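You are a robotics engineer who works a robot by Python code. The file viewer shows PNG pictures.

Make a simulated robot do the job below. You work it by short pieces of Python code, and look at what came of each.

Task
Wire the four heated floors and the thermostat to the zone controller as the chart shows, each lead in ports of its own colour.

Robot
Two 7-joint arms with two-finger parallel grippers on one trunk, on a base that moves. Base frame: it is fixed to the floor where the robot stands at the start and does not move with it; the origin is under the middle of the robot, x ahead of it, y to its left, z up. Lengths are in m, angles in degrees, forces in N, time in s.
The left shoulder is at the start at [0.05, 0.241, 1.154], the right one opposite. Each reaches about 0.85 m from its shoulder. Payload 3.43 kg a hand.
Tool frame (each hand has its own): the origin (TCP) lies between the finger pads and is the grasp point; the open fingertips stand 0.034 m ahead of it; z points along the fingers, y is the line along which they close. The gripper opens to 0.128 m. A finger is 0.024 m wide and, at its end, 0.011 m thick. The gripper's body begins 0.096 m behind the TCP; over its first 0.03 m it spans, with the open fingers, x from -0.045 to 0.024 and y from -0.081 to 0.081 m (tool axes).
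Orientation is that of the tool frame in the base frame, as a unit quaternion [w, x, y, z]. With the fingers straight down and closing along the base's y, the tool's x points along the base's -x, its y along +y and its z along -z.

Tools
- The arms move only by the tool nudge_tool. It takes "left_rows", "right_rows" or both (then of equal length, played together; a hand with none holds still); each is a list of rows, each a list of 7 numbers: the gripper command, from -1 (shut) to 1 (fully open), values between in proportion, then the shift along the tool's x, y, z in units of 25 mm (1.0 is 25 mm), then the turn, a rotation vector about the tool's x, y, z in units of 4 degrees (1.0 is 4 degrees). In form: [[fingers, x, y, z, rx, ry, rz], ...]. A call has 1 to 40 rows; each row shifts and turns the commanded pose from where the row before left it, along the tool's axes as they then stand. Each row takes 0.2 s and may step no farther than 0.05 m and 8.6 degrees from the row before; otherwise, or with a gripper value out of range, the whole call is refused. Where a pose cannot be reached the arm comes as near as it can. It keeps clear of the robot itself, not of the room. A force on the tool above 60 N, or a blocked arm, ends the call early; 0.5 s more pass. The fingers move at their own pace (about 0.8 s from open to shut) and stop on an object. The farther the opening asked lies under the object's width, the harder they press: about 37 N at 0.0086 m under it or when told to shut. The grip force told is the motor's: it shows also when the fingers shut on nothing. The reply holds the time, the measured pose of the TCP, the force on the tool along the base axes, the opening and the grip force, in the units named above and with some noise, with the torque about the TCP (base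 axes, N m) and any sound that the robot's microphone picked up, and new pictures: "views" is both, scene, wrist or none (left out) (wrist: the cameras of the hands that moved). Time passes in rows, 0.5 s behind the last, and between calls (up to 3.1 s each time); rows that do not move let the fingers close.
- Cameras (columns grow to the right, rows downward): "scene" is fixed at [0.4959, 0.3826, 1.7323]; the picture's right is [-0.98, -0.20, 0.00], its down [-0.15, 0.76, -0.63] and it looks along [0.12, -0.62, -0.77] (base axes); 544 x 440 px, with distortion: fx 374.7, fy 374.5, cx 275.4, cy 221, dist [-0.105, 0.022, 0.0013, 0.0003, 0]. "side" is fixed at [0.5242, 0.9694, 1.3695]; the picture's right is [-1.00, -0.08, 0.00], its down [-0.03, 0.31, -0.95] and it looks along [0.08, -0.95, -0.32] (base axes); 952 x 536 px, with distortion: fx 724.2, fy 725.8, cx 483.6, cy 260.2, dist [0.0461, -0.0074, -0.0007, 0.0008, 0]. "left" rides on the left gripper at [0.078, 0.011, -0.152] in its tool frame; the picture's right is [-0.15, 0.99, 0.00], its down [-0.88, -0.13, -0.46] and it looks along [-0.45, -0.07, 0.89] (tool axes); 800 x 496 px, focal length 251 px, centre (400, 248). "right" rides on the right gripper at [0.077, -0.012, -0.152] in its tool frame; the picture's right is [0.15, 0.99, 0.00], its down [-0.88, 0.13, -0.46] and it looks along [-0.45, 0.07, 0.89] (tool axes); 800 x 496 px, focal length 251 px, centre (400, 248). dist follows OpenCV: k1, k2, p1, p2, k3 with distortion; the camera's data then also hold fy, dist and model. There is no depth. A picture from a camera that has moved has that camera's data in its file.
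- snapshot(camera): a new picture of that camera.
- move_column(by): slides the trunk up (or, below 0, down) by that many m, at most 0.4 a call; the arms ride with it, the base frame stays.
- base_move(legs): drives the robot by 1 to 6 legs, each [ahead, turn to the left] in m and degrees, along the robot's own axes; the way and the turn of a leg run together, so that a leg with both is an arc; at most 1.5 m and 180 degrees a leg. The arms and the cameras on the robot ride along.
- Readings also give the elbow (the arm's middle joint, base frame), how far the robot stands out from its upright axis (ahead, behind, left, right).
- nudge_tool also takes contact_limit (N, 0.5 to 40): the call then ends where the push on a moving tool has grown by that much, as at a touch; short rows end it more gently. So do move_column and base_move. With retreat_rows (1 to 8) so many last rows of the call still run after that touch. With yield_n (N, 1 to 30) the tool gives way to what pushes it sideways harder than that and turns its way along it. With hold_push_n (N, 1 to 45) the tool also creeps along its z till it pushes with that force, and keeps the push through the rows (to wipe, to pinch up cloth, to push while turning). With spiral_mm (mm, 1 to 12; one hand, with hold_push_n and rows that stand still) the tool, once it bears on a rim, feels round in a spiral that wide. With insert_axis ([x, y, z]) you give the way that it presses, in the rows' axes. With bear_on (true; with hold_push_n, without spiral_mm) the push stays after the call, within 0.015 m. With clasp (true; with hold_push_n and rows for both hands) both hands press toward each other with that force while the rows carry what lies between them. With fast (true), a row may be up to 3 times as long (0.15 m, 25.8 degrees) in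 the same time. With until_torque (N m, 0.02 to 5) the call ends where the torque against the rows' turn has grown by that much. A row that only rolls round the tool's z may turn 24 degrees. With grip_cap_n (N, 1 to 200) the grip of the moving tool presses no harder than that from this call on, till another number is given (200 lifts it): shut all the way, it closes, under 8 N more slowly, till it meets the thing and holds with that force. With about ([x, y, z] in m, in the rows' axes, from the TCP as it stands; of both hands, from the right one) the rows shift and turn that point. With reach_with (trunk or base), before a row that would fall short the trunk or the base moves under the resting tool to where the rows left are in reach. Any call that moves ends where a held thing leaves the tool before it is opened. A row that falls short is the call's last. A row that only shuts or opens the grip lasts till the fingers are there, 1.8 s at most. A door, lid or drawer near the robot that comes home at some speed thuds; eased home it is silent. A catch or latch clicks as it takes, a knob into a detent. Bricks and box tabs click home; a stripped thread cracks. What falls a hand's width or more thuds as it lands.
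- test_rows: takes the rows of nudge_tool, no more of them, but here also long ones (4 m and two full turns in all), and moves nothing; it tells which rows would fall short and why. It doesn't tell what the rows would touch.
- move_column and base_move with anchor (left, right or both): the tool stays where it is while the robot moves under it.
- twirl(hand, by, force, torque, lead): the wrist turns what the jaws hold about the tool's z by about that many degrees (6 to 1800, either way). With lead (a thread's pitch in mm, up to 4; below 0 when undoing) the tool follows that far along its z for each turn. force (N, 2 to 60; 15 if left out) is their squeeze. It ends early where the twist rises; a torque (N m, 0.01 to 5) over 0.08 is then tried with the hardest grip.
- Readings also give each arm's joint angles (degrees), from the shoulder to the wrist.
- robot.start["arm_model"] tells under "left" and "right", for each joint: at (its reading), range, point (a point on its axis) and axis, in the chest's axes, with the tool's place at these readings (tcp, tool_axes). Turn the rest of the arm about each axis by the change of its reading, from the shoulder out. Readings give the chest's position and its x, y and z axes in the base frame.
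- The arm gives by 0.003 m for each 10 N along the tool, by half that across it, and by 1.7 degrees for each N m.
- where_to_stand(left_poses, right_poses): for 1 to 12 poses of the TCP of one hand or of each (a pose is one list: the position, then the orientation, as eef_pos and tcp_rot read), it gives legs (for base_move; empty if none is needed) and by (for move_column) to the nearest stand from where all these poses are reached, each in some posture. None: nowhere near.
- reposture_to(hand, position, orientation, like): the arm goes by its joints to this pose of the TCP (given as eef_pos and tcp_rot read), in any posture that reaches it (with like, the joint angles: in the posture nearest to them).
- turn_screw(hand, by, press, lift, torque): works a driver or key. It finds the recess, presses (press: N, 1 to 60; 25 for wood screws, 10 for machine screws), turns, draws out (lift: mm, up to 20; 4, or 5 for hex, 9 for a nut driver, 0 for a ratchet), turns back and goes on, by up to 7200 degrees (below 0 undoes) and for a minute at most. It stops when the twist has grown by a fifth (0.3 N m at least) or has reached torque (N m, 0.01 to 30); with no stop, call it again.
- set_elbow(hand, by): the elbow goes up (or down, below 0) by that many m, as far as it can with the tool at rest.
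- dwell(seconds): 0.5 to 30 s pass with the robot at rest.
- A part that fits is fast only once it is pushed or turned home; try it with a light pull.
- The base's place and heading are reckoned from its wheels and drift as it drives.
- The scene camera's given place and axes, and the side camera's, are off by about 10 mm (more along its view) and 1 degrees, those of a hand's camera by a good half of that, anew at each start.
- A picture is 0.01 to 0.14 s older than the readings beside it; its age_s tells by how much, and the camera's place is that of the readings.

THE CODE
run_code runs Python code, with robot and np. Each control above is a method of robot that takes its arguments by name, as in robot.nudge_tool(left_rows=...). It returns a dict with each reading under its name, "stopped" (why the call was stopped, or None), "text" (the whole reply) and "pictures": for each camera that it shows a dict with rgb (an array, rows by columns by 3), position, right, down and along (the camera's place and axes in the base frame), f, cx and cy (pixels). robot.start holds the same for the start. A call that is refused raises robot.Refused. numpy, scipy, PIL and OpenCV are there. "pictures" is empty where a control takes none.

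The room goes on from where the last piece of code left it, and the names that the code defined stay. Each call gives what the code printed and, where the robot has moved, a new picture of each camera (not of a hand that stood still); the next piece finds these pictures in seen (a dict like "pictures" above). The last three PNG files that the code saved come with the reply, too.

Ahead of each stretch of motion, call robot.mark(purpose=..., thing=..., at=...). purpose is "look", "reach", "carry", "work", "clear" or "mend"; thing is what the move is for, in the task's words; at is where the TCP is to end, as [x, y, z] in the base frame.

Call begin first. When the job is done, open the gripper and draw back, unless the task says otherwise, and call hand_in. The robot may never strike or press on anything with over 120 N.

Request:
begin()

```text
The code runs in /workdir/runs/start0.
t: 0.0
left_eef_pos: [0.3051, -0.0183, 1.2234]
left_tcp_rot: [0.0, -0.001, 1.0, -0.001]
left_force: [0.1, 0.5, -0.7]
left_ft_torque: [-0.01, 0.0, 0.0]
left_gripper_width: 0.128
left_grip_force: 0.0
left_joint angles: [123.9, 6.0, -69.5, 85.7, -55.1, 112.6, -86.7]
left_elbow: [0.3037, 0.2532, 1.3333]
right_eef_pos: [0.2814, -0.3394, 1.161]
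right_tcp_rot: [0.0, 0.001, 1.0, 0.001]
right_force: [0.6, 0.7, 0.0]
right_ft_torque: [0.03, -0.04, -0.02]
right_gripper_width: 0.1279
right_grip_force: 0.0
right_joint angles: [2.5, 115.5, 34.9, 117.6, -48.2, 106.9, -138.3]
right_elbow: [0.0594, -0.5173, 1.2976]
trunk travel left (down, up): [-0.325, 0.076]
robot x, y, heading: [0.0046, -0.0002, -0.1]
stands out: [0.37, 0.28, 0.318, 0.589]
chest position: [0.0012, -0.0001, 1.1539]
chest axes: [[1.0, 0.0, 0.0], [0.0, 1.0, 0.0], [0.0, 0.0, 1.0]]
at 0 s; pictures: scene, right, left, side
```

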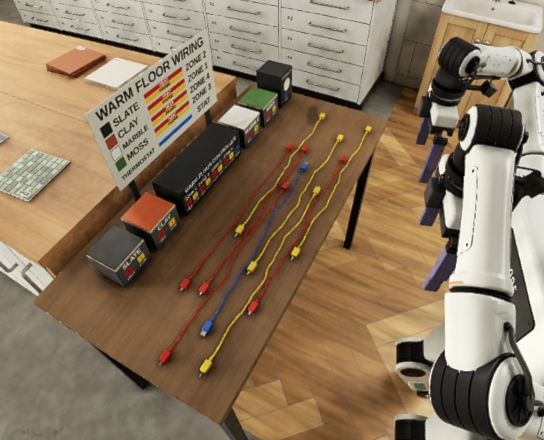

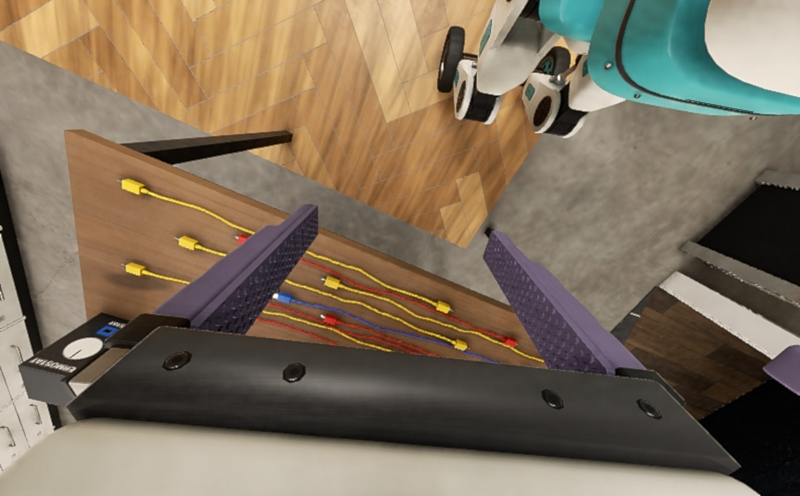

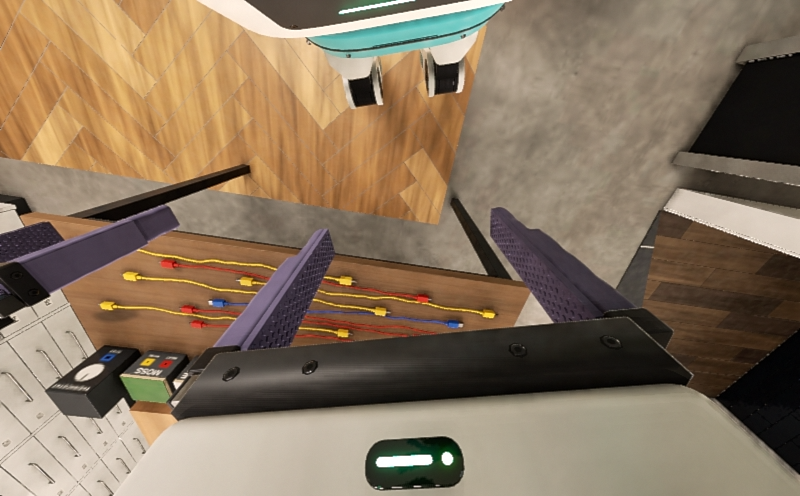

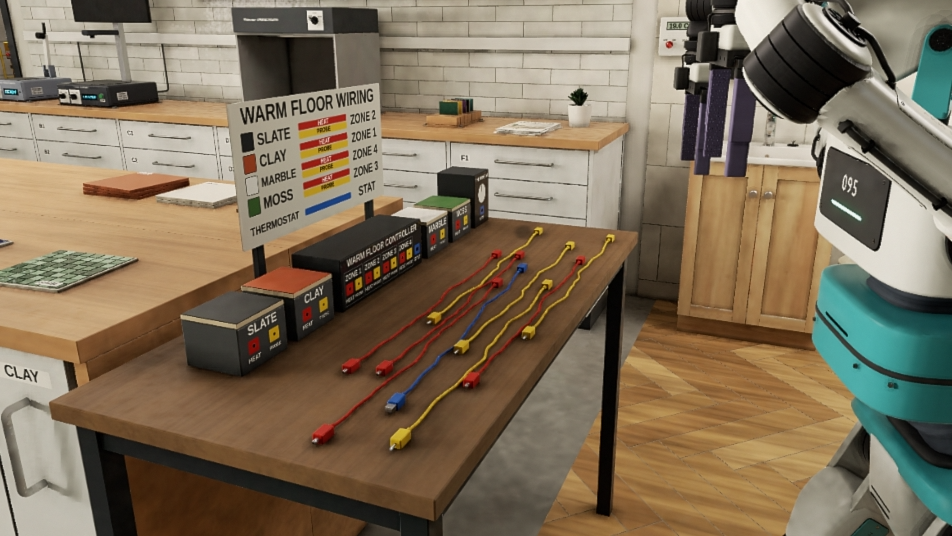

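```python
import numpy as np, cv2, json
from PIL import Image
print(robot.start.keys())
P0=robot.start['pictures']
for k,v in P0.items():
    print(k,{a:(b if a!='rgb' else b.shape) for a,b in v.items()})
print(json.dumps(robot.start['arm_model'],default=str))
def crop(img,x0,y0,x1,y1,s,name):
    im=cv2.resize(img[y0:y1,x0:x1],None,fx=s,fy=s,interpolation=cv2.INTER_CUBIC)
    Image.fromarray(im).save(name)
crop(P0['side']['rgb'],160,70,520,390,3.5,'a.png')
crop(P0['side']['rgb'],290,200,650,480,3.5,'b.png')
crop(P0['scene']['rgb'],60,20,400,400,3.5,'c.png')
```

```text
dict_keys(['stopped', 'text', 't', 'left_eef_pos', 'left_tcp_rot', 'left_force', 'left_ft_torque', 'left_gripper_width', 'left_grip_force', 'left_joint angles', 'left_elbow', 'right_eef_pos', 'right_tcp_rot', 'right_force', 'right_ft_torque', 'right_gripper_width', 'right_grip_force', 'right_joint angles', 'right_elbow', 'trunk travel left (down, up)', 'robot x, y, heading', 'stands out', 'chest position', 'chest axes', 'pictures', 'arm_model'])
scene {'position': array([0.4959, 0.3826, 1.7323]), 'right': array([-0.9804, -0.1968,  0.    ]), 'down': array([-0.1523,  0.7586, -0.6336]), 'along': array([ 0.1247, -0.6212, -0.7737]), 'f': 374.7, 'cx': 275.4, 'cy': 221.0, 'fy': 374.5, 'dist': array([-0.105 ,  0.022 ,  0.0013,  0.0003,  0.    ]), 'model': 'radial', 'age_s': 0.068, 'rgb': (440, 544, 3)}
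right {'position': array([ 0.2039, -0.3497,  1.3143]), 'right': array([-0.1473,  0.9891,  0.0013]), 'down': array([0.8812, 0.1306, 0.4545]), 'along': array([ 0.4493,  0.0681, -0.8908]), 'f': 251.0, 'cx': 400.0, 'cy': 248.0, 'age_s': 0.095, 'rgb': (496, 800, 3)}
left {'position': array([ 0.2272, -0.0075,  1.3744]), 'right': array([ 1.454e-01,  9.893e-01, -8.000e-04]), 'down': array([ 0.8805, -0.129 ,  0.4562]), 'along': array([ 0.4512, -0.067 , -0.8899]), 'f': 251.0, 'cx': 400.0, 'cy': 248.0, 'age_s': 0.086, 'rgb': (496, 800, 3)}
side {'position': array([0.5242, 0.9694, 1.3695]), 'right': array([-0.9965, -0.0831,  0.    ]), 'down': array([-0.0262,  0.3142, -0.949 ]), 'along': array([ 0.0788, -0.9457, -0.3153]), 'f': 724.2, 'cx': 483.6, 'cy': 260.2, 'fy': 725.8, 'dist': array([ 0.0461, -0.0074, -0.0007,  0.0008,  0.    ]), 'model': 'radial', 'age_s': 0.087, 'rgb': (536, 952, 3)}
{"left": {"at": [123.94, 5.98, -69.55, 85.68, -55.13, 112.58, -86.71], "range": [[-66.0, 170.0], [-23.0, 147.0], [-147.0, 147.0], [2.0, 144.0], [-164.0, 164.0], [-115.0, 115.0], [-172.0, 172.0]], "point": [[0.05, 0.1768, 0.0], [0.05, 0.2412, 0.0], [0.1267, 0.2508, 0.0516], [0.3035, 0.2548, 0.179], [0.3152, 0.1698, 0.2266], [0.3046, -0.0181, 0.3052], [0.3046, -0.0182, 0.2502]], "axis": [[0.0, -1.0, 0.0], [-0.5583, 0.0, 0.8296], [-0.8251, -0.1041, -0.5553], [0.5533, -0.3476, -0.757], [0.0517, 0.9214, -0.3852], [0.9984, -0.0559, 0.0002], [-0.0001, 0.0014, 1.0]], "slides": [false, false, false, false, false, false, false], "tcp": [0.3047, -0.0185, 0.0692], "tool_axes": [[-1.0, -0.0014, -0.0001], [-0.0014, 1.0, -0.0014], [0.0001, -0.0014, -1.0]]}, "right": {"at": [2.53, 115.5, 34.92, 117.64, -48.24, 106.86, -138.27], "range": [[-66.0, 170.0], [-23.0, 147.0], [-147.0, 147.0], [2.0, 144.0], [-164.0, 164.0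], [-115.0, 115.0], [-172.0, 172.0]], "point": [[0.05, -0.1767, 0.0], [0.05, -0.2411, 0.0], [0.0482, -0.3251, 0.04], [0.06, -0.516, 0.1444], [0.1357, -0.4686, 0.1849], [0.2814, -0.3386, 0.2441], [0.2814, -0.3386, 0.1891]], "axis": [[0.0, -1.0, 0.0], [-0.999, 0.0, -0.0442], [-0.019, -0.9026, 0.4301], [-0.6045, 0.353, 0.7141], [0.7143, 0.637, 0.2898], [-0.6656, 0.7463, 0.0002], [-0.0003, 0.0001, -1.0]], "slides": [false, false, false, false, false, false, false], "tcp": [0.2813, -0.3386, 0.0081], "tool_axes": [[-1.0, -0.0001, 0.0003], [-0.0001, 1.0, 0.0001], [-0.0003, 0.0001, -1.0]]}}
at 0 s; pictures: a.png, b.png, c.png
```

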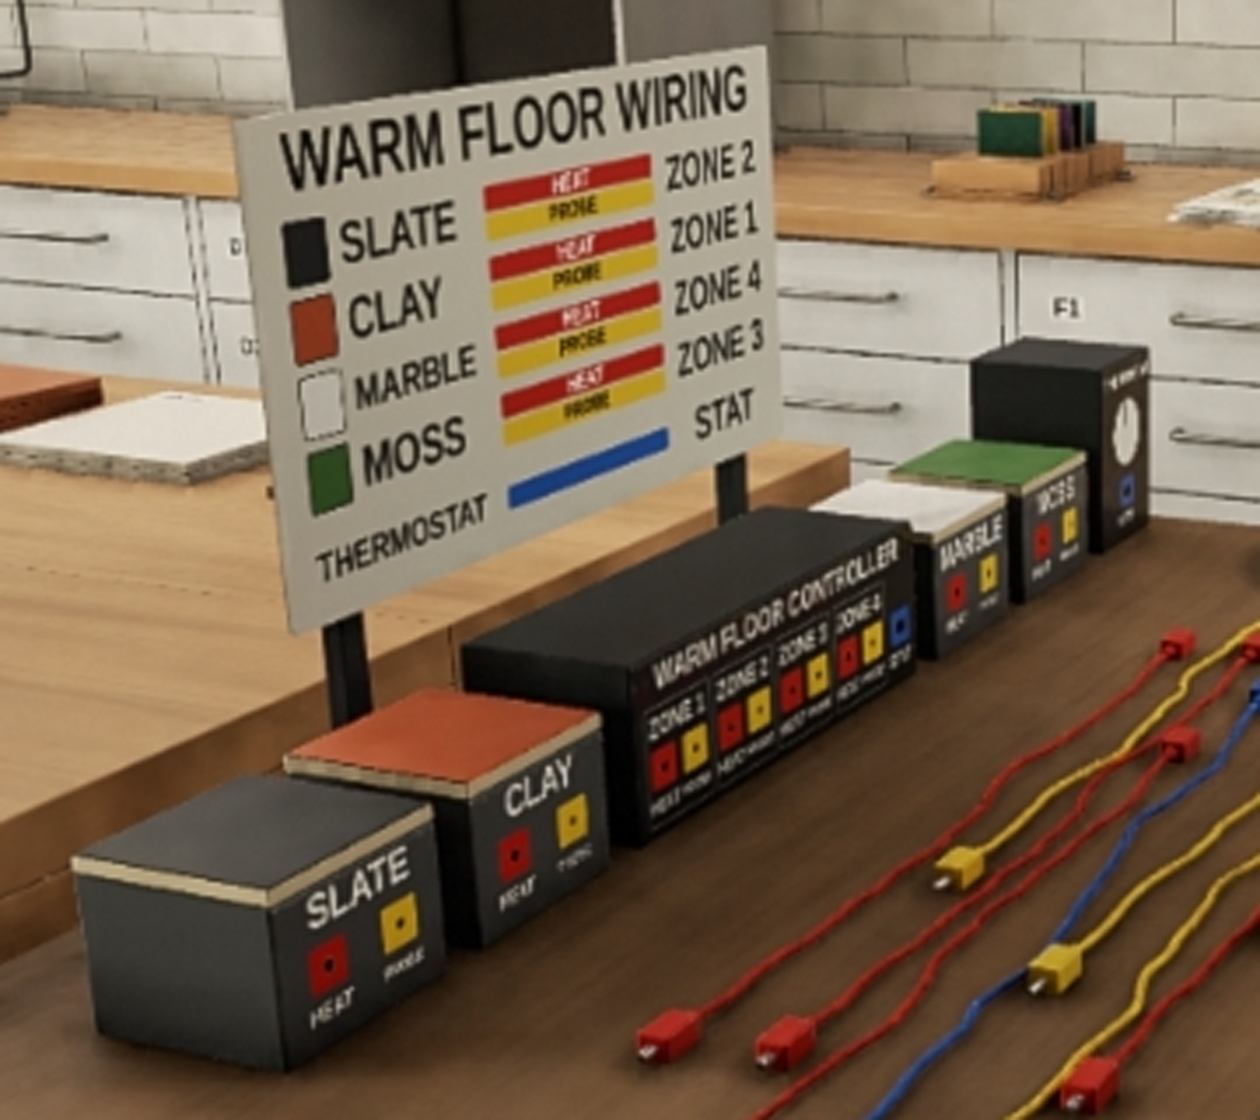

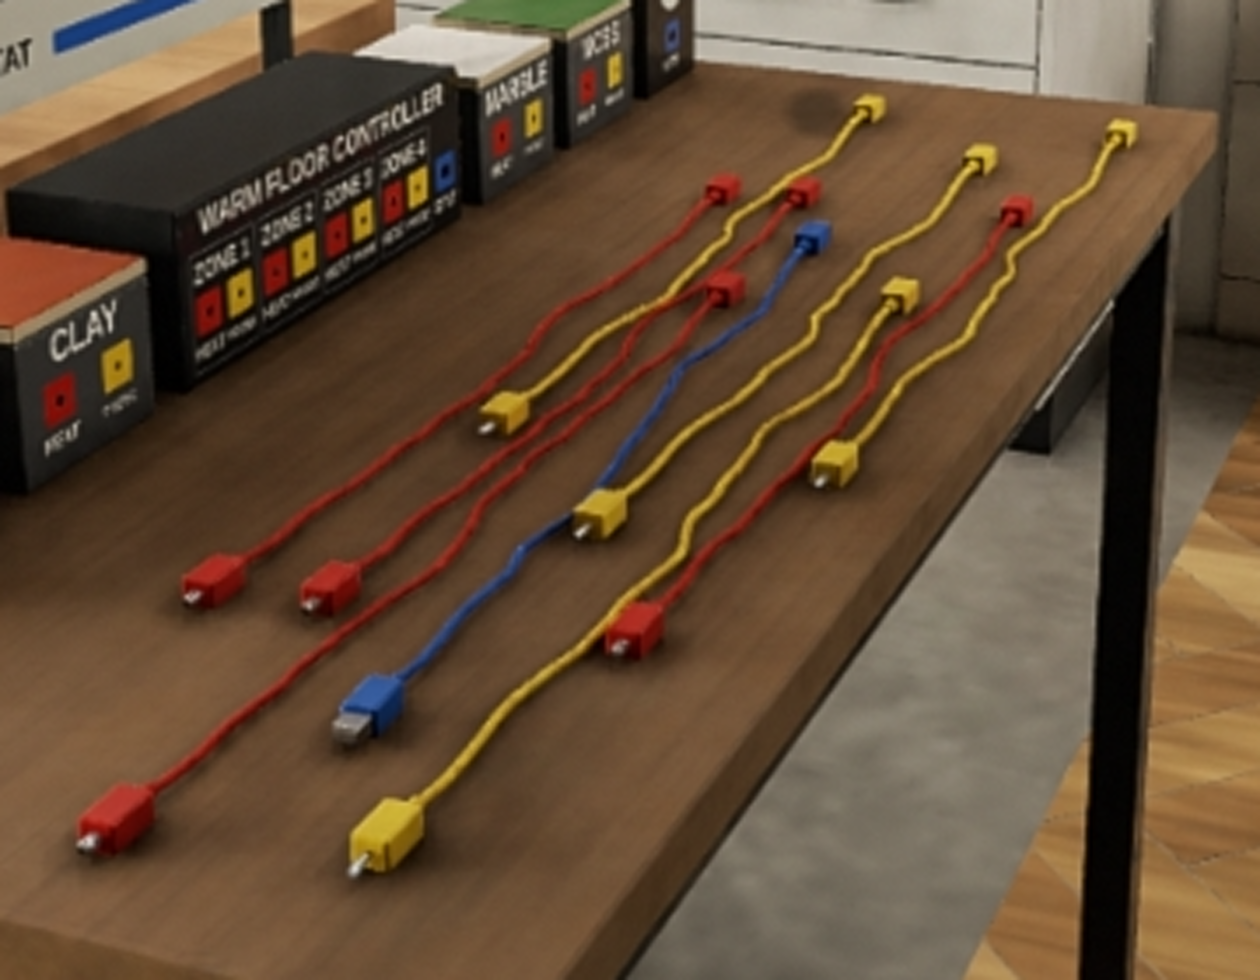

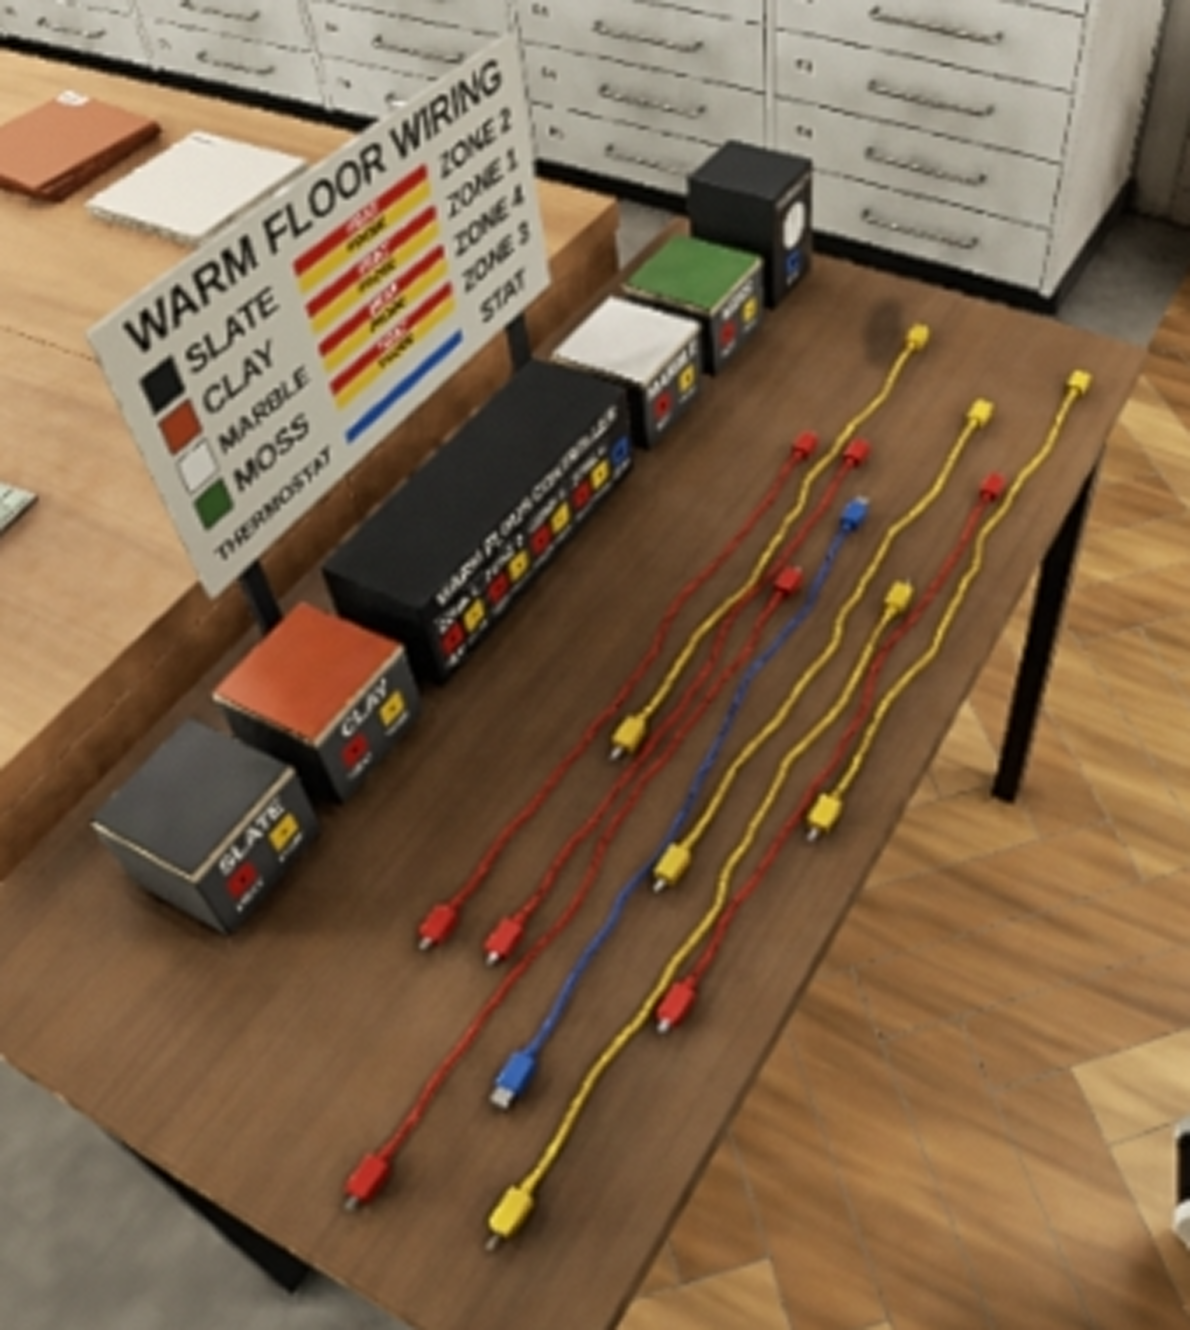

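```python
import time
def avgsnap(cam,n=6):
    ims=[];p=None
    for i in range(n):
        r=robot.snapshot(camera=cam); p=r['pictures'][cam]; ims.append(p['rgb'].astype(np.float32))
    p=dict(p); p['rgb']=np.clip(np.mean(ims,0)+0.5,0,255).astype(np.uint8); p['t']=r.get('t')
    p['reading']={k:v for k,v in r.items() if k not in('pictures',)}
    return p
t=time.time()
S0={c:avgsnap(c) for c in ['scene','side','left','right']}
print(time.time()-t)
print(S0['left']['reading'])
def cropg(img,x0,y0,x1,y1,s,name,step=10,pts=None,gamma=1.0):
    x0=max(0,int(x0));y0=max(0,int(y0));x1=min(img.shape[1],int(x1));y1=min(img.shape[0],int(y1))
    im=img[y0:y1,x0:x1]
    if gamma!=1.0: im=(255*(im/255.)**gamma).astype(np.uint8)
    im=cv2.resize(im,None,fx=s,fy=s,interpolation=cv2.INTER_CUBIC)
    im=np.ascontiguousarray(im)
    if step:
      for x in range((x0+step-1)//step*step,x1,step):
        X=int((x-x0+0.5)*s); cv2.line(im,(X,0),(X,8),(255,255,255),1); cv2.putText(im,str(x),(X-12,20),0,0.38,(0,255,255),1)
      for y in range((y0+step-1)//step*step,y1,step):
        Y=int((y-y0+0.5)*s); cv2.line(im,(0,Y),(8,Y),(255,255,255),1); cv2.putText(im,str(y),(10,Y+4),0,0.38,(0,255,255),1)
    if pts is not None:
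        for p in pts:
            X=(p[0]-x0+0.5)*s-0.5;Y=(p[1]-y0+0.5)*s-0.5
            if abs(X)<1e4 and abs(Y)<1e4: cv2.drawMarker(im,(int(round(X)),int(round(Y))),(0,255,0),cv2.MARKER_CROSS,9,1)
    if name: Image.fromarray(im).save(name)
    return im
cropg(S0['side']['rgb'],230,160,500,380,5,'a.png')
cropg(S0['side']['rgb'],300,330,500,460,7,'b.png')
cropg(S0['left']['rgb'],0,200,540,430,2.8,'c.png',step=20)
```

```text
14.479699850082397
{'stopped': None, 'text': 'taken', 'taken': ''}
at 0 s; pictures: a.png, b.png, c.png
```

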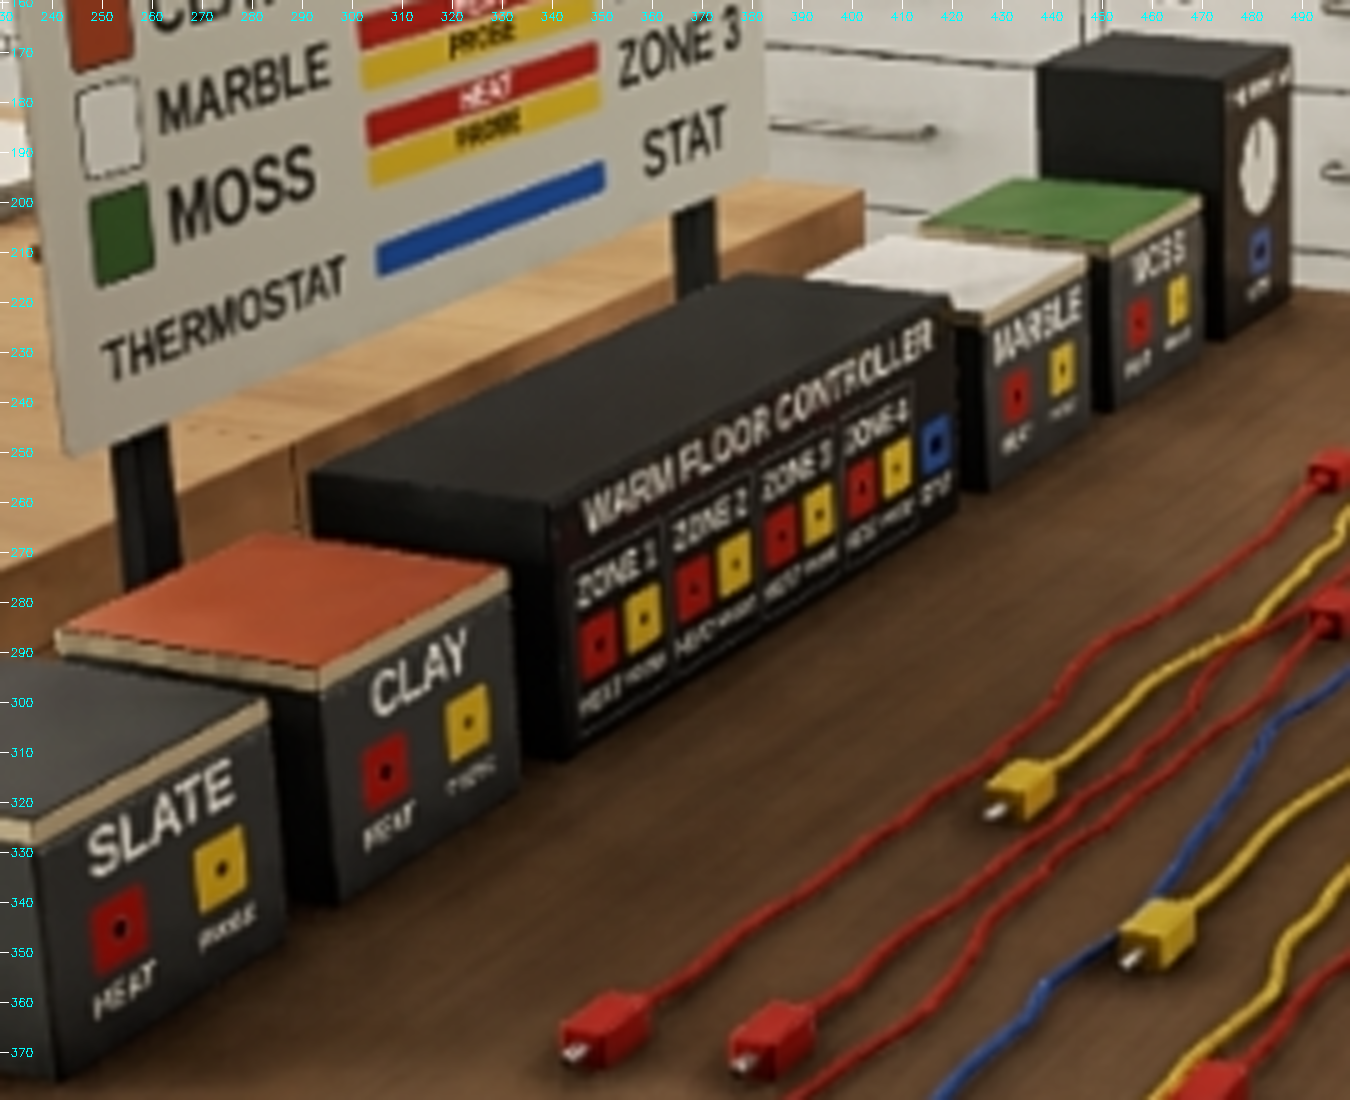

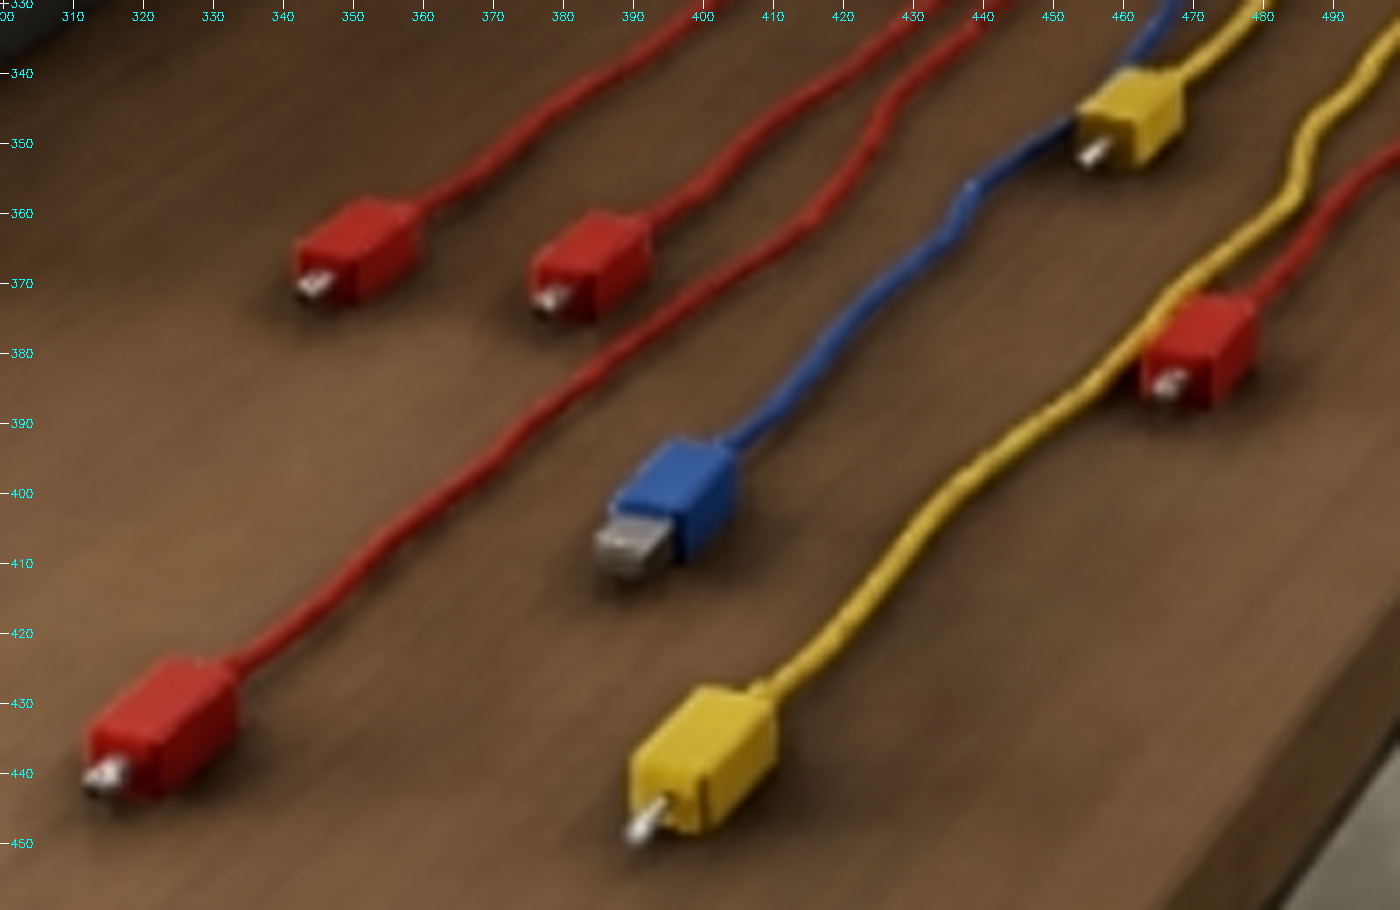

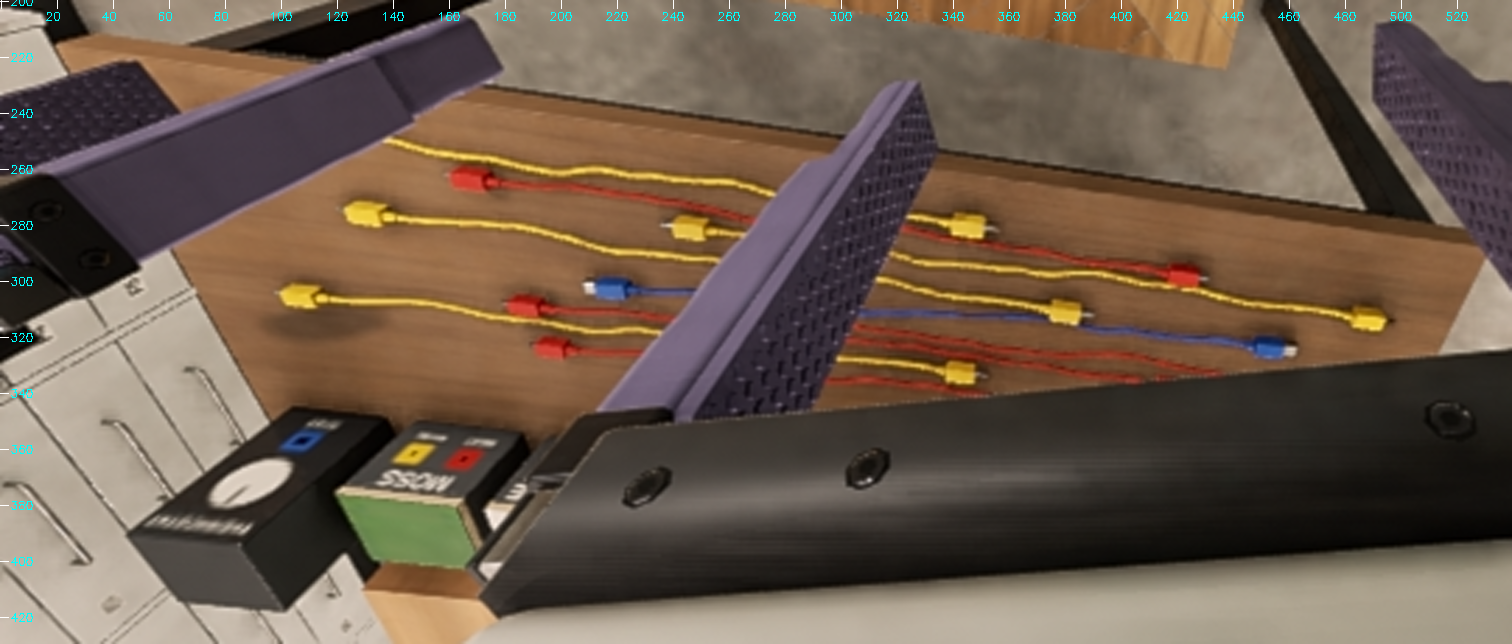

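```python
from scipy.spatial.transform import Rotation as Rot
from scipy.optimize import least_squares
def camR(p):
    R=np.array([p['right'],p['down'],p['along']],float).T
    u,s,vt=np.linalg.svd(R); return u@vt
def proj(p,X,R=None,C=None):
    X=np.atleast_2d(X); R=camR(p) if R is None else R; C=np.array(p['position']) if C is None else C
    c=(X-C)@R; x=c[:,0]/c[:,2]; y=c[:,1]/c[:,2]
    if p.get('dist') is not None:
        k1,k2,p1,p2,k3=p['dist']; r2=x*x+y*y; d=1+k1*r2+k2*r2*r2+k3*r2**3
        x,y=x*d+2*p1*x*y+p2*(r2+2*x*x), y*d+p1*(r2+2*y*y)+2*p2*x*y
    return np.stack([p['f']*x+p['cx'],p.get('fy',p['f'])*y+p['cy']],1)
def ray(p,uv,R=None):
    R=camR(p) if R is None else R
    K=np.array([[p['f'],0,p['cx']],[0,p.get('fy',p['f']),p['cy']],[0,0,1.]])
    d=np.array(p['dist']) if p.get('dist') is not None else np.zeros(5)
    n=cv2.undistortPoints(np.array(uv,float).reshape(-1,1,2),K,d).reshape(-1,2)
    v=np.c_[n,np.ones(len(n))]@R.T
    return v/np.linalg.norm(v,axis=1,keepdims=True)
def cmask(img,col):
    f=img.astype(np.float32); r,g,b=f[...,0],f[...,1],f[...,2]
    if col=='r': return (r>2.3*g)&(r>2.3*b)&(r>45)
    if col=='y': return (g>0.68*r)&(b<0.52*g)&(r>80)
    if col=='b': return (b>1.6*r)&(b>1.2*g)&(b>45)
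def blob(img,uv,col,rad,op):
    s=6; x0=int(uv[0]-rad);y0=int(uv[1]-rad)
    im=cv2.resize(img[y0:y0+2*rad+1,x0:x0+2*rad+1],None,fx=s,fy=s,interpolation=cv2.INTER_CUBIC)
    m=cmask(im,col).astype(np.uint8)
    m=cv2.morphologyEx(m,cv2.MORPH_CLOSE,cv2.getStructuringElement(cv2.MORPH_ELLIPSE,(int(op*s)|1,)*2))
    m=cv2.morphologyEx(m,cv2.MORPH_OPEN,cv2.getStructuringElement(cv2.MORPH_ELLIPSE,(int(op*s)|1,)*2))
    n,l,st,c=cv2.connectedComponentsWithStats(m)
    if n<2: return np.array(uv,float)*np.nan
    c=(c[1:]+0.5)/s-0.5+[x0,y0]
    return c[np.argmin(np.linalg.norm(c-uv,axis=1))]
LC=dict(zip(range(1,10),'ryrrbyyry'))
ob={}
side0={1:[(350,365),(495,254)],2:[(434,318),(538,231)],3:[(384,368),(519,255)],4:[(323,434),(497,283)],5:[(396,401),(522,268)],6:[(461,346),(570,245)],7:[(400,438),(547,284)],8:[(471,379),(581,260)],9:[(529,332),(611,238)]}
scene0={1:[(185.7,284.3),(290,147.1)],2:[(239.4,230),(322.3,116)],3:[(204,288),(304.3,149)],4:[(165,357),(285,185.7)],5:[(207.4,327),(303.7,167)],6:[(252,266.6),(340,137.7)],7:[(206,365.7),(316.6,190.3)],8:[(253.4,306.3),(343.4,159)],9:[(295.4,252.6),(368,128.9)]}
left0={1:[None,(196.5,324)],2:[(343,333),(106.5,305)],3:[None,(187,309)],5:[(453,323.5),(218,302.5)],6:[(380,311),(130,276)],7:[(488,314),(246,281)],8:[(422,298),(167,263.5)],9:[(345,280),None]}
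right0={9:[(443,306),(132,187)],6:[(459,344),(188,243)],2:[None,(134,270)],7:[None,(331,282)],5:[None,(285,298)],4:[None,(328,320)],8:[(510,343),None]}
for cam,d,op in [('side',side0,5),('scene',scene0,4.5),('left',left0,4.5),('right',right0,5.5)]:
    for i,v in d.items():
        for e,uv in zip('LR',v):
            if uv is None: continue
            c=blob(S0[cam]['rgb'],np.array(uv),LC[i],14,op)
            ob.setdefault(f'{i}{e}',{})[cam]=c
            if not np.linalg.norm(c-uv)<1.6: print(cam,i,e,uv,c)
# ports
pside={'slH':(253.2,345.2),'slP':(273.6,333),'clH':(306.5,313.8),'clP':(323,303.8),'1H':(349.4,288.4),'1P':(358.3,283),'2H':(368,277.4),'2P':(376.4,272.4),'3H':(385.6,266.8),'3P':(393.3,262.2),'4H':(401.7,257.2),'4P':(408.8,253),'ST':(416.6,248.2),'maH':(432.6,238.6),'maP':(441.7,233.2),'moH':(457.3,224.2),'moP':(465,219.6),'th':(481.2,209.6)}
pscene={'slH':(243,881),'slP':(284,832),'clH':(354,750),'clP':(391,709),'1H':(453,637),'1P':(473,615),'2H':(498,589),'2P':(518,567),'3H':(541,541),'3P':(560,519),'4H':(583,495),'4P':(600,475),'ST':(620,452),'maH':(662,406),'maP':(686,380),'moH':(728,334),'moP':(749,310),'th':(793,263)}
for k in pside:
    ob[k]={'side':np.array(pside[k]),'scene':(np.array(pscene[k])+0.5)/3.5-0.5+[60,20]}
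ob['th']['left']=np.array([107.7,356.7]);ob['moP']['left']=np.array([147.4,361.2]);ob['moH']['left']=np.array([165,363.2])
ob['th']['right']=np.array([106.5,331.5])
def tri(o,cams):
    A=np.zeros((3,3));b=np.zeros(3)
    for c,uv in o.items():
        if np.isnan(uv).any(): continue
        d=ray(cams[c],uv)[0];M=np.eye(3)-np.outer(d,d);A+=M;b+=M@cams[c]['position']
    return np.linalg.solve(A,b)
names=list(ob); X0=np.array([tri(ob[n],S0) for n in names]); cn=['scene','side','left','right']
def res(v):
    out=[];X=v[24:].reshape(-1,3)
    for j,c in enumerate(cn):
        R=Rot.from_rotvec(v[6*j:6*j+3]).as_matrix()@camR(S0[c]);C=S0[c]['position']+v[6*j+3:6*j+6]
        idx=[i for i,n in enumerate(names) if c in ob[n] and not np.isnan(ob[n][c]).any()]
        out.append(((proj(S0[c],X[idx],R,C)-np.array([ob[names[i]][c] for i in idx]))/0.5).ravel())
        k=1 if j<2 else 0.55
        out.append(v[6*j:6*j+3]/np.radians(0.6*k));out.append(v[6*j+3:6*j+6]/(0.007*k))
    zp=X[:18,2];out.append((zp-zp.mean())/0.001);zq=X[18:,2];out.append((zq-zq.mean())/0.002)
    return np.concatenate(out)
sol=least_squares(res,np.r_[np.zeros(24),X0.ravel()],loss='soft_l1')
np.set_printoptions(precision=4,suppress=True,linewidth=160)
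print(np.sqrt(np.mean(sol.fun**2)))
for j,c in enumerate(cn): print(c,np.degrees(sol.x[6*j:6*j+3]),sol.x[6*j+3:6*j+6])
XB=dict(zip(names,sol.x[24:].reshape(-1,3)))
for n in names: print(n,XB[n])
```

```text
side 1 L (350, 365) [351.65433083 365.36502826]
side 2 L (434, 318) [434.62885784 316.13788983]
side 2 R (538, 231) [534.20855496 234.55249889]
side 3 L (384, 368) [386.7944789  370.19261523]
side 4 R (497, 283) [493.57582266 282.93347149]
side 5 L (396, 401) [397.74830409 399.27447368]
side 6 R (570, 245) [566.37845723 248.86414868]
side 7 L (400, 438) [400.8075076  436.06804029]
side 7 R (547, 284) [542.77294555 279.77829013]
side 9 R (611, 238) [607.42644193 241.569112  ]
scene 2 R (322.3, 116) [318.97044766 119.96391933]
scene 3 L (204, 288) [205.7338825  288.93414896]
scene 4 R (285, 185.7) [282.10068201 186.81918159]
scene 6 R (340, 137.7) [338.52183198 139.02484675]
scene 7 L (206, 365.7) [206.66984824 362.62571435]
scene 7 R (316.6, 190.3) [311.10651825 188.02494986]
scene 9 L (295.4, 252.6) [296.18249522 250.57171814]
scene 9 R (368, 128.9) [366.86307917 130.43764058]
left 2 R (106.5, 305) [109.26604768 305.66161037]
left 3 R (187, 309) [189.26802033 308.82558288]
left 6 R (130, 276) [132.53362695 276.01097008]
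left 7 L (488, 314) [485.47947761 313.60507123]
left 7 R (246, 281) [245.22958109 286.50738985]
left 8 R (167, 263.5) [169.19660895 263.22429179]
right 9 R (132, 187) [133.66852787 186.24168705]
right 6 R (188, 243) [189.77938852 242.85759327]
right 2 R (134, 270) [136.39733702 269.02789862]
right 7 R (331, 282) [331.0585619 286.8668767]
right 4 R (328, 320) [331.67902462 320.79661458]
right 8 L (510, 343) [508.54861781 340.43792189]
1.0465327488510097
scene [ 0.5324 -0.0712 -0.8715] [0.003  0.0091 0.0032]
side [-0.3866  0.1294  0.0854] [ 0.0111 -0.0147  0.0001]
left [-0.5021 -0.3202  0.3892] [-0.0066 -0.0012  0.0037]
right [0.2019 0.1041 0.1358] [ 0.0007  0.0015 -0.0099]
1L [ 0.824  -0.0446  0.8666]
1R [ 0.6404 -0.6331  0.867 ]
2L [ 0.7256 -0.2479  0.8679]
2R [ 0.5543 -0.8399  0.8626]
3L [ 0.7671 -0.0373  0.8654]
3R [ 0.5882 -0.6293  0.8672]
4L [0.8086 0.1513 0.8668]
4R [ 0.632  -0.4391  0.8668]
5L [0.7311 0.0586 0.8678]
5R [ 0.5779 -0.5405  0.8675]
6L [ 0.6617 -0.1301  0.8674]
6R [ 0.4735 -0.7159  0.8657]
7L [0.7091 0.1476 0.866 ]
7R [ 0.5327 -0.443   0.8737]
8L [ 0.6341 -0.0156  0.8659]
8R [ 0.4498 -0.6031  0.8673]
9L [ 0.5532 -0.1988  0.8675]
9R [ 0.3737 -0.7865  0.8662]
slH [ 0.9721 -0.0326  0.9   ]
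slP [ 0.9578 -0.0799  0.9001]
clH [ 0.9322 -0.1648  0.8996]
clP [ 0.9171 -0.2102  0.9004]
1H [ 0.8926 -0.2957  0.8991]
1P [ 0.8827 -0.323   0.9001]
2H [ 0.8717 -0.3571  0.8998]
2P [ 0.8619 -0.3864  0.9002]
3H [ 0.851  -0.4222  0.9003]
3P [ 0.8417 -0.4535  0.9002]
4H [ 0.8306 -0.4894  0.9   ]
4P [ 0.8212 -0.5196  0.9002]
ST [ 0.8105 -0.5557  0.9002]
maH [ 0.7865 -0.6322  0.9005]
maP [ 0.7718 -0.6781  0.9007]
moH [ 0.7449 -0.7648  0.9   ]
moP [ 0.7309 -0.8108  0.9   ]
th [ 0.6985 -0.9097  0.9014]
at 0 s; pictures: none, as the robot has not moved
```

```python
def cmask(img,col):
    f=img.astype(np.float32); r,g,b=f[...,0],f[...,1],f[...,2]
    if col=='r': return (r>2.6*g)&(r>2.6*b)&(r>45)
    if col=='y': return (g>0.75*r)&(b<0.48*g)&(r>95)
    if col=='b': return (b>1.6*r)&(b>1.2*g)&(b>45)
for cam,d,op in [('side',side0,5),('scene',scene0,4.5),('left',left0,4.5),('right',right0,5.5)]:
    for i,v in d.items():
        for e,uv in zip('LR',v):
            if uv is None: continue
            c=blob(S0[cam]['rgb'],np.array(uv),LC[i],14,op)
            if not np.linalg.norm(c-uv)<2.0: print(cam,i,e,uv,c); c=np.array(uv,float)
            ob.setdefault(f'{i}{e}',{})[cam]=c
sol=least_squares(res,np.r_[np.zeros(24),X0.ravel()],loss='soft_l1')
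print(np.sqrt(np.mean(sol.fun**2)))
CAL0={}
for j,c in enumerate(cn):
    print(c,np.degrees(sol.x[6*j:6*j+3]),sol.x[6*j+3:6*j+6])
    CAL0[c]=(Rot.from_rotvec(sol.x[6*j:6*j+3]).as_matrix()@camR(S0[c]),S0[c]['position']+sol.x[6*j+3:6*j+6])
XB=dict(zip(names,sol.x[24:].reshape(-1,3)))
PP=np.array([XB[n] for n in names[18:]])
d=np.linalg.svd(PP[:,:2]-PP[:,:2].mean(0))[2][0]; d=d*np.sign(d[1])
V0=np.r_[d,0];U0=np.array([d[1],-d[0],0]);print('heading',np.degrees(np.arctan2(U0[1],U0[0])))
T0=np.array([U0,V0,[0,0,1]])
for n in names: print(n,T0@XB[n])
def onz(c,uv,z):
    R,C=CAL0[c];d=ray(S0[c],uv,R);return C+d*((z-C[2])/d[:,2])[:,None]
print(onz('side',[(437,501),(51,403),(637,232)],0.86)@T0.T)
print(onz('scene',[(219,424),(33,303),(389,119)],0.86)@T0.T)
def tri0(o):
    A=np.zeros((3,3));b=np.zeros(3)
    for c,uv in o.items():
        d=ray(S0[c],uv,CAL0[c][0])[0];M=np.eye(3)-np.outer(d,d);A+=M;b+=M@CAL0[c][1]
    return np.linalg.solve(A,b)
sc=lambda x,y:((x+.5)/3.5-.5+60,(y+.5)/3.5-.5+20)
for nm,a,b in [('chart TL',(227.5,104),sc(88,335)),('chart TR',(378.5,83),sc(512,38)),('chart BL',(243,250.5),sc(212,596)),('chart BR',(383,194),sc(550,283)),('ctl top FL',(339.5,260),sc(428,620)),('ctl bot FL',(343,311),sc(437,684)),('th top FL',(474.5,175),sc(778,190)),('slate bot FL',(241.5,375.5),sc(228,932)),('slate top FL',(236.5,323),sc(205,880))]:
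    print(nm,T0@tri0({'side':a,'scene':b}))
cropg(S0['side']['rgb'],660,0,800,200,6,'a.png',gamma=0.7)
cropg(S0['scene']['rgb'],390,30,544,320,4,'b.png',gamma=0.7)
cropg(S0['right']['rgb'],0,150,400,420,3.5,'c.png',step=20,gamma=0.8)
```

```text
side 2 L (434, 318) [433.9064 314.5033]
side 3 L (384, 368) [386.6666 369.8737]
side 4 R (497, 283) [494.064  282.9235]
side 5 L (396, 401) [397.7483 399.2745]
side 6 L (461, 346) [462.7176 344.7864]
side 9 L (529, 332) [529.8352 329.6098]
left 3 R (187, 309) [189.0376 308.6642]
left 8 R (167, 263.5) [169.1209 263.1867]
right 4 R (328, 320) [331.1356 320.4108]
right 8 L (510, 343) [508.6533 340.4405]
0.6954871455380998
scene [ 0.2201 -0.7555 -0.6404] [-0.0042  0.0124  0.0025]
side [-0.4194 -0.1998  0.4356] [ 0.0068 -0.0086 -0.0004]
left [-1.044  -0.2129  0.2388] [-0.0033  0.0004  0.0024]
right [-0.4332  0.6605 -0.1494] [ 0.0026 -0.0007 -0.0036]
heading -16.828146355477656
1L [0.8116 0.1932 0.8611]
1R [ 0.8101 -0.4335  0.861 ]
2L [ 0.778  -0.0321  0.8612]
2R [ 0.7817 -0.6634  0.862 ]
3L [0.7601 0.181  0.8609]
3R [ 0.7597 -0.4505  0.8607]
4L [0.7378 0.3784 0.8615]
4R [ 0.7409 -0.2537  0.8606]
5L [0.6922 0.2666 0.8608]
5R [ 0.7211 -0.3613  0.8613]
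6L [0.6806 0.0637 0.8612]
6R [ 0.6697 -0.5668  0.8618]
7L [0.6412 0.3506 0.8624]
7R [ 0.6389 -0.2793  0.8623]
8L [0.618  0.1671 0.8615]
8R [ 0.6174 -0.465   0.8604]
9L [ 0.5946 -0.0333  0.8613]
9R [ 0.5932 -0.6664  0.8617]
slH [0.9522 0.2479 0.8956]
slP [0.9525 0.1978 0.8957]
clH [0.9531 0.1077 0.8951]
clP [0.9522 0.0591 0.8958]
1H [ 0.954  -0.0313  0.8944]
1P [ 0.9527 -0.0608  0.8953]
2H [ 0.9523 -0.0972  0.8949]
2P [ 0.9516 -0.1287  0.8953]
3H [ 0.9518 -0.1668  0.8953]
3P [ 0.9522 -0.2     0.8952]
4H [ 0.9522 -0.2382  0.8949]
4P [ 0.9522 -0.2704  0.895 ]
ST [ 0.9527 -0.3087  0.8951]
maH [ 0.9524 -0.3905  0.8952]
maP [ 0.952  -0.4395  0.8953]
moH [ 0.9524 -0.5332  0.8942]
moP [ 0.9529 -0.5831  0.894 ]
th [ 0.9528 -0.6928  0.8946]
[[ 0.5409  0.4491  0.86  ]
 [ 1.144   0.4458  0.86  ]
 [ 0.5414 -0.7469  0.86  ]]
[[ 0.5457  0.4444  0.86  ]
 [ 1.1485  0.4402  0.86  ]
 [ 0.5383 -0.7713  0.86  ]]
chart TL [1.0928 0.0854 1.243 ]
chart TR [ 1.0894 -0.4093  1.2433]
chart BL [1.0977 0.0806 0.9848]
chart BR [ 1.0971 -0.421   0.983 ]
ctl top FL [0.9402 0.0084 0.9629]
ctl bot FL [ 0.9559 -0.0028  0.8593]
th top FL [ 0.9648 -0.6772  0.9913]
slate bot FL [0.9572 0.2764 0.8567]
slate top FL [0.9476 0.2777 0.9439]
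at 0 s; pictures: a.png, b.png, c.png
```

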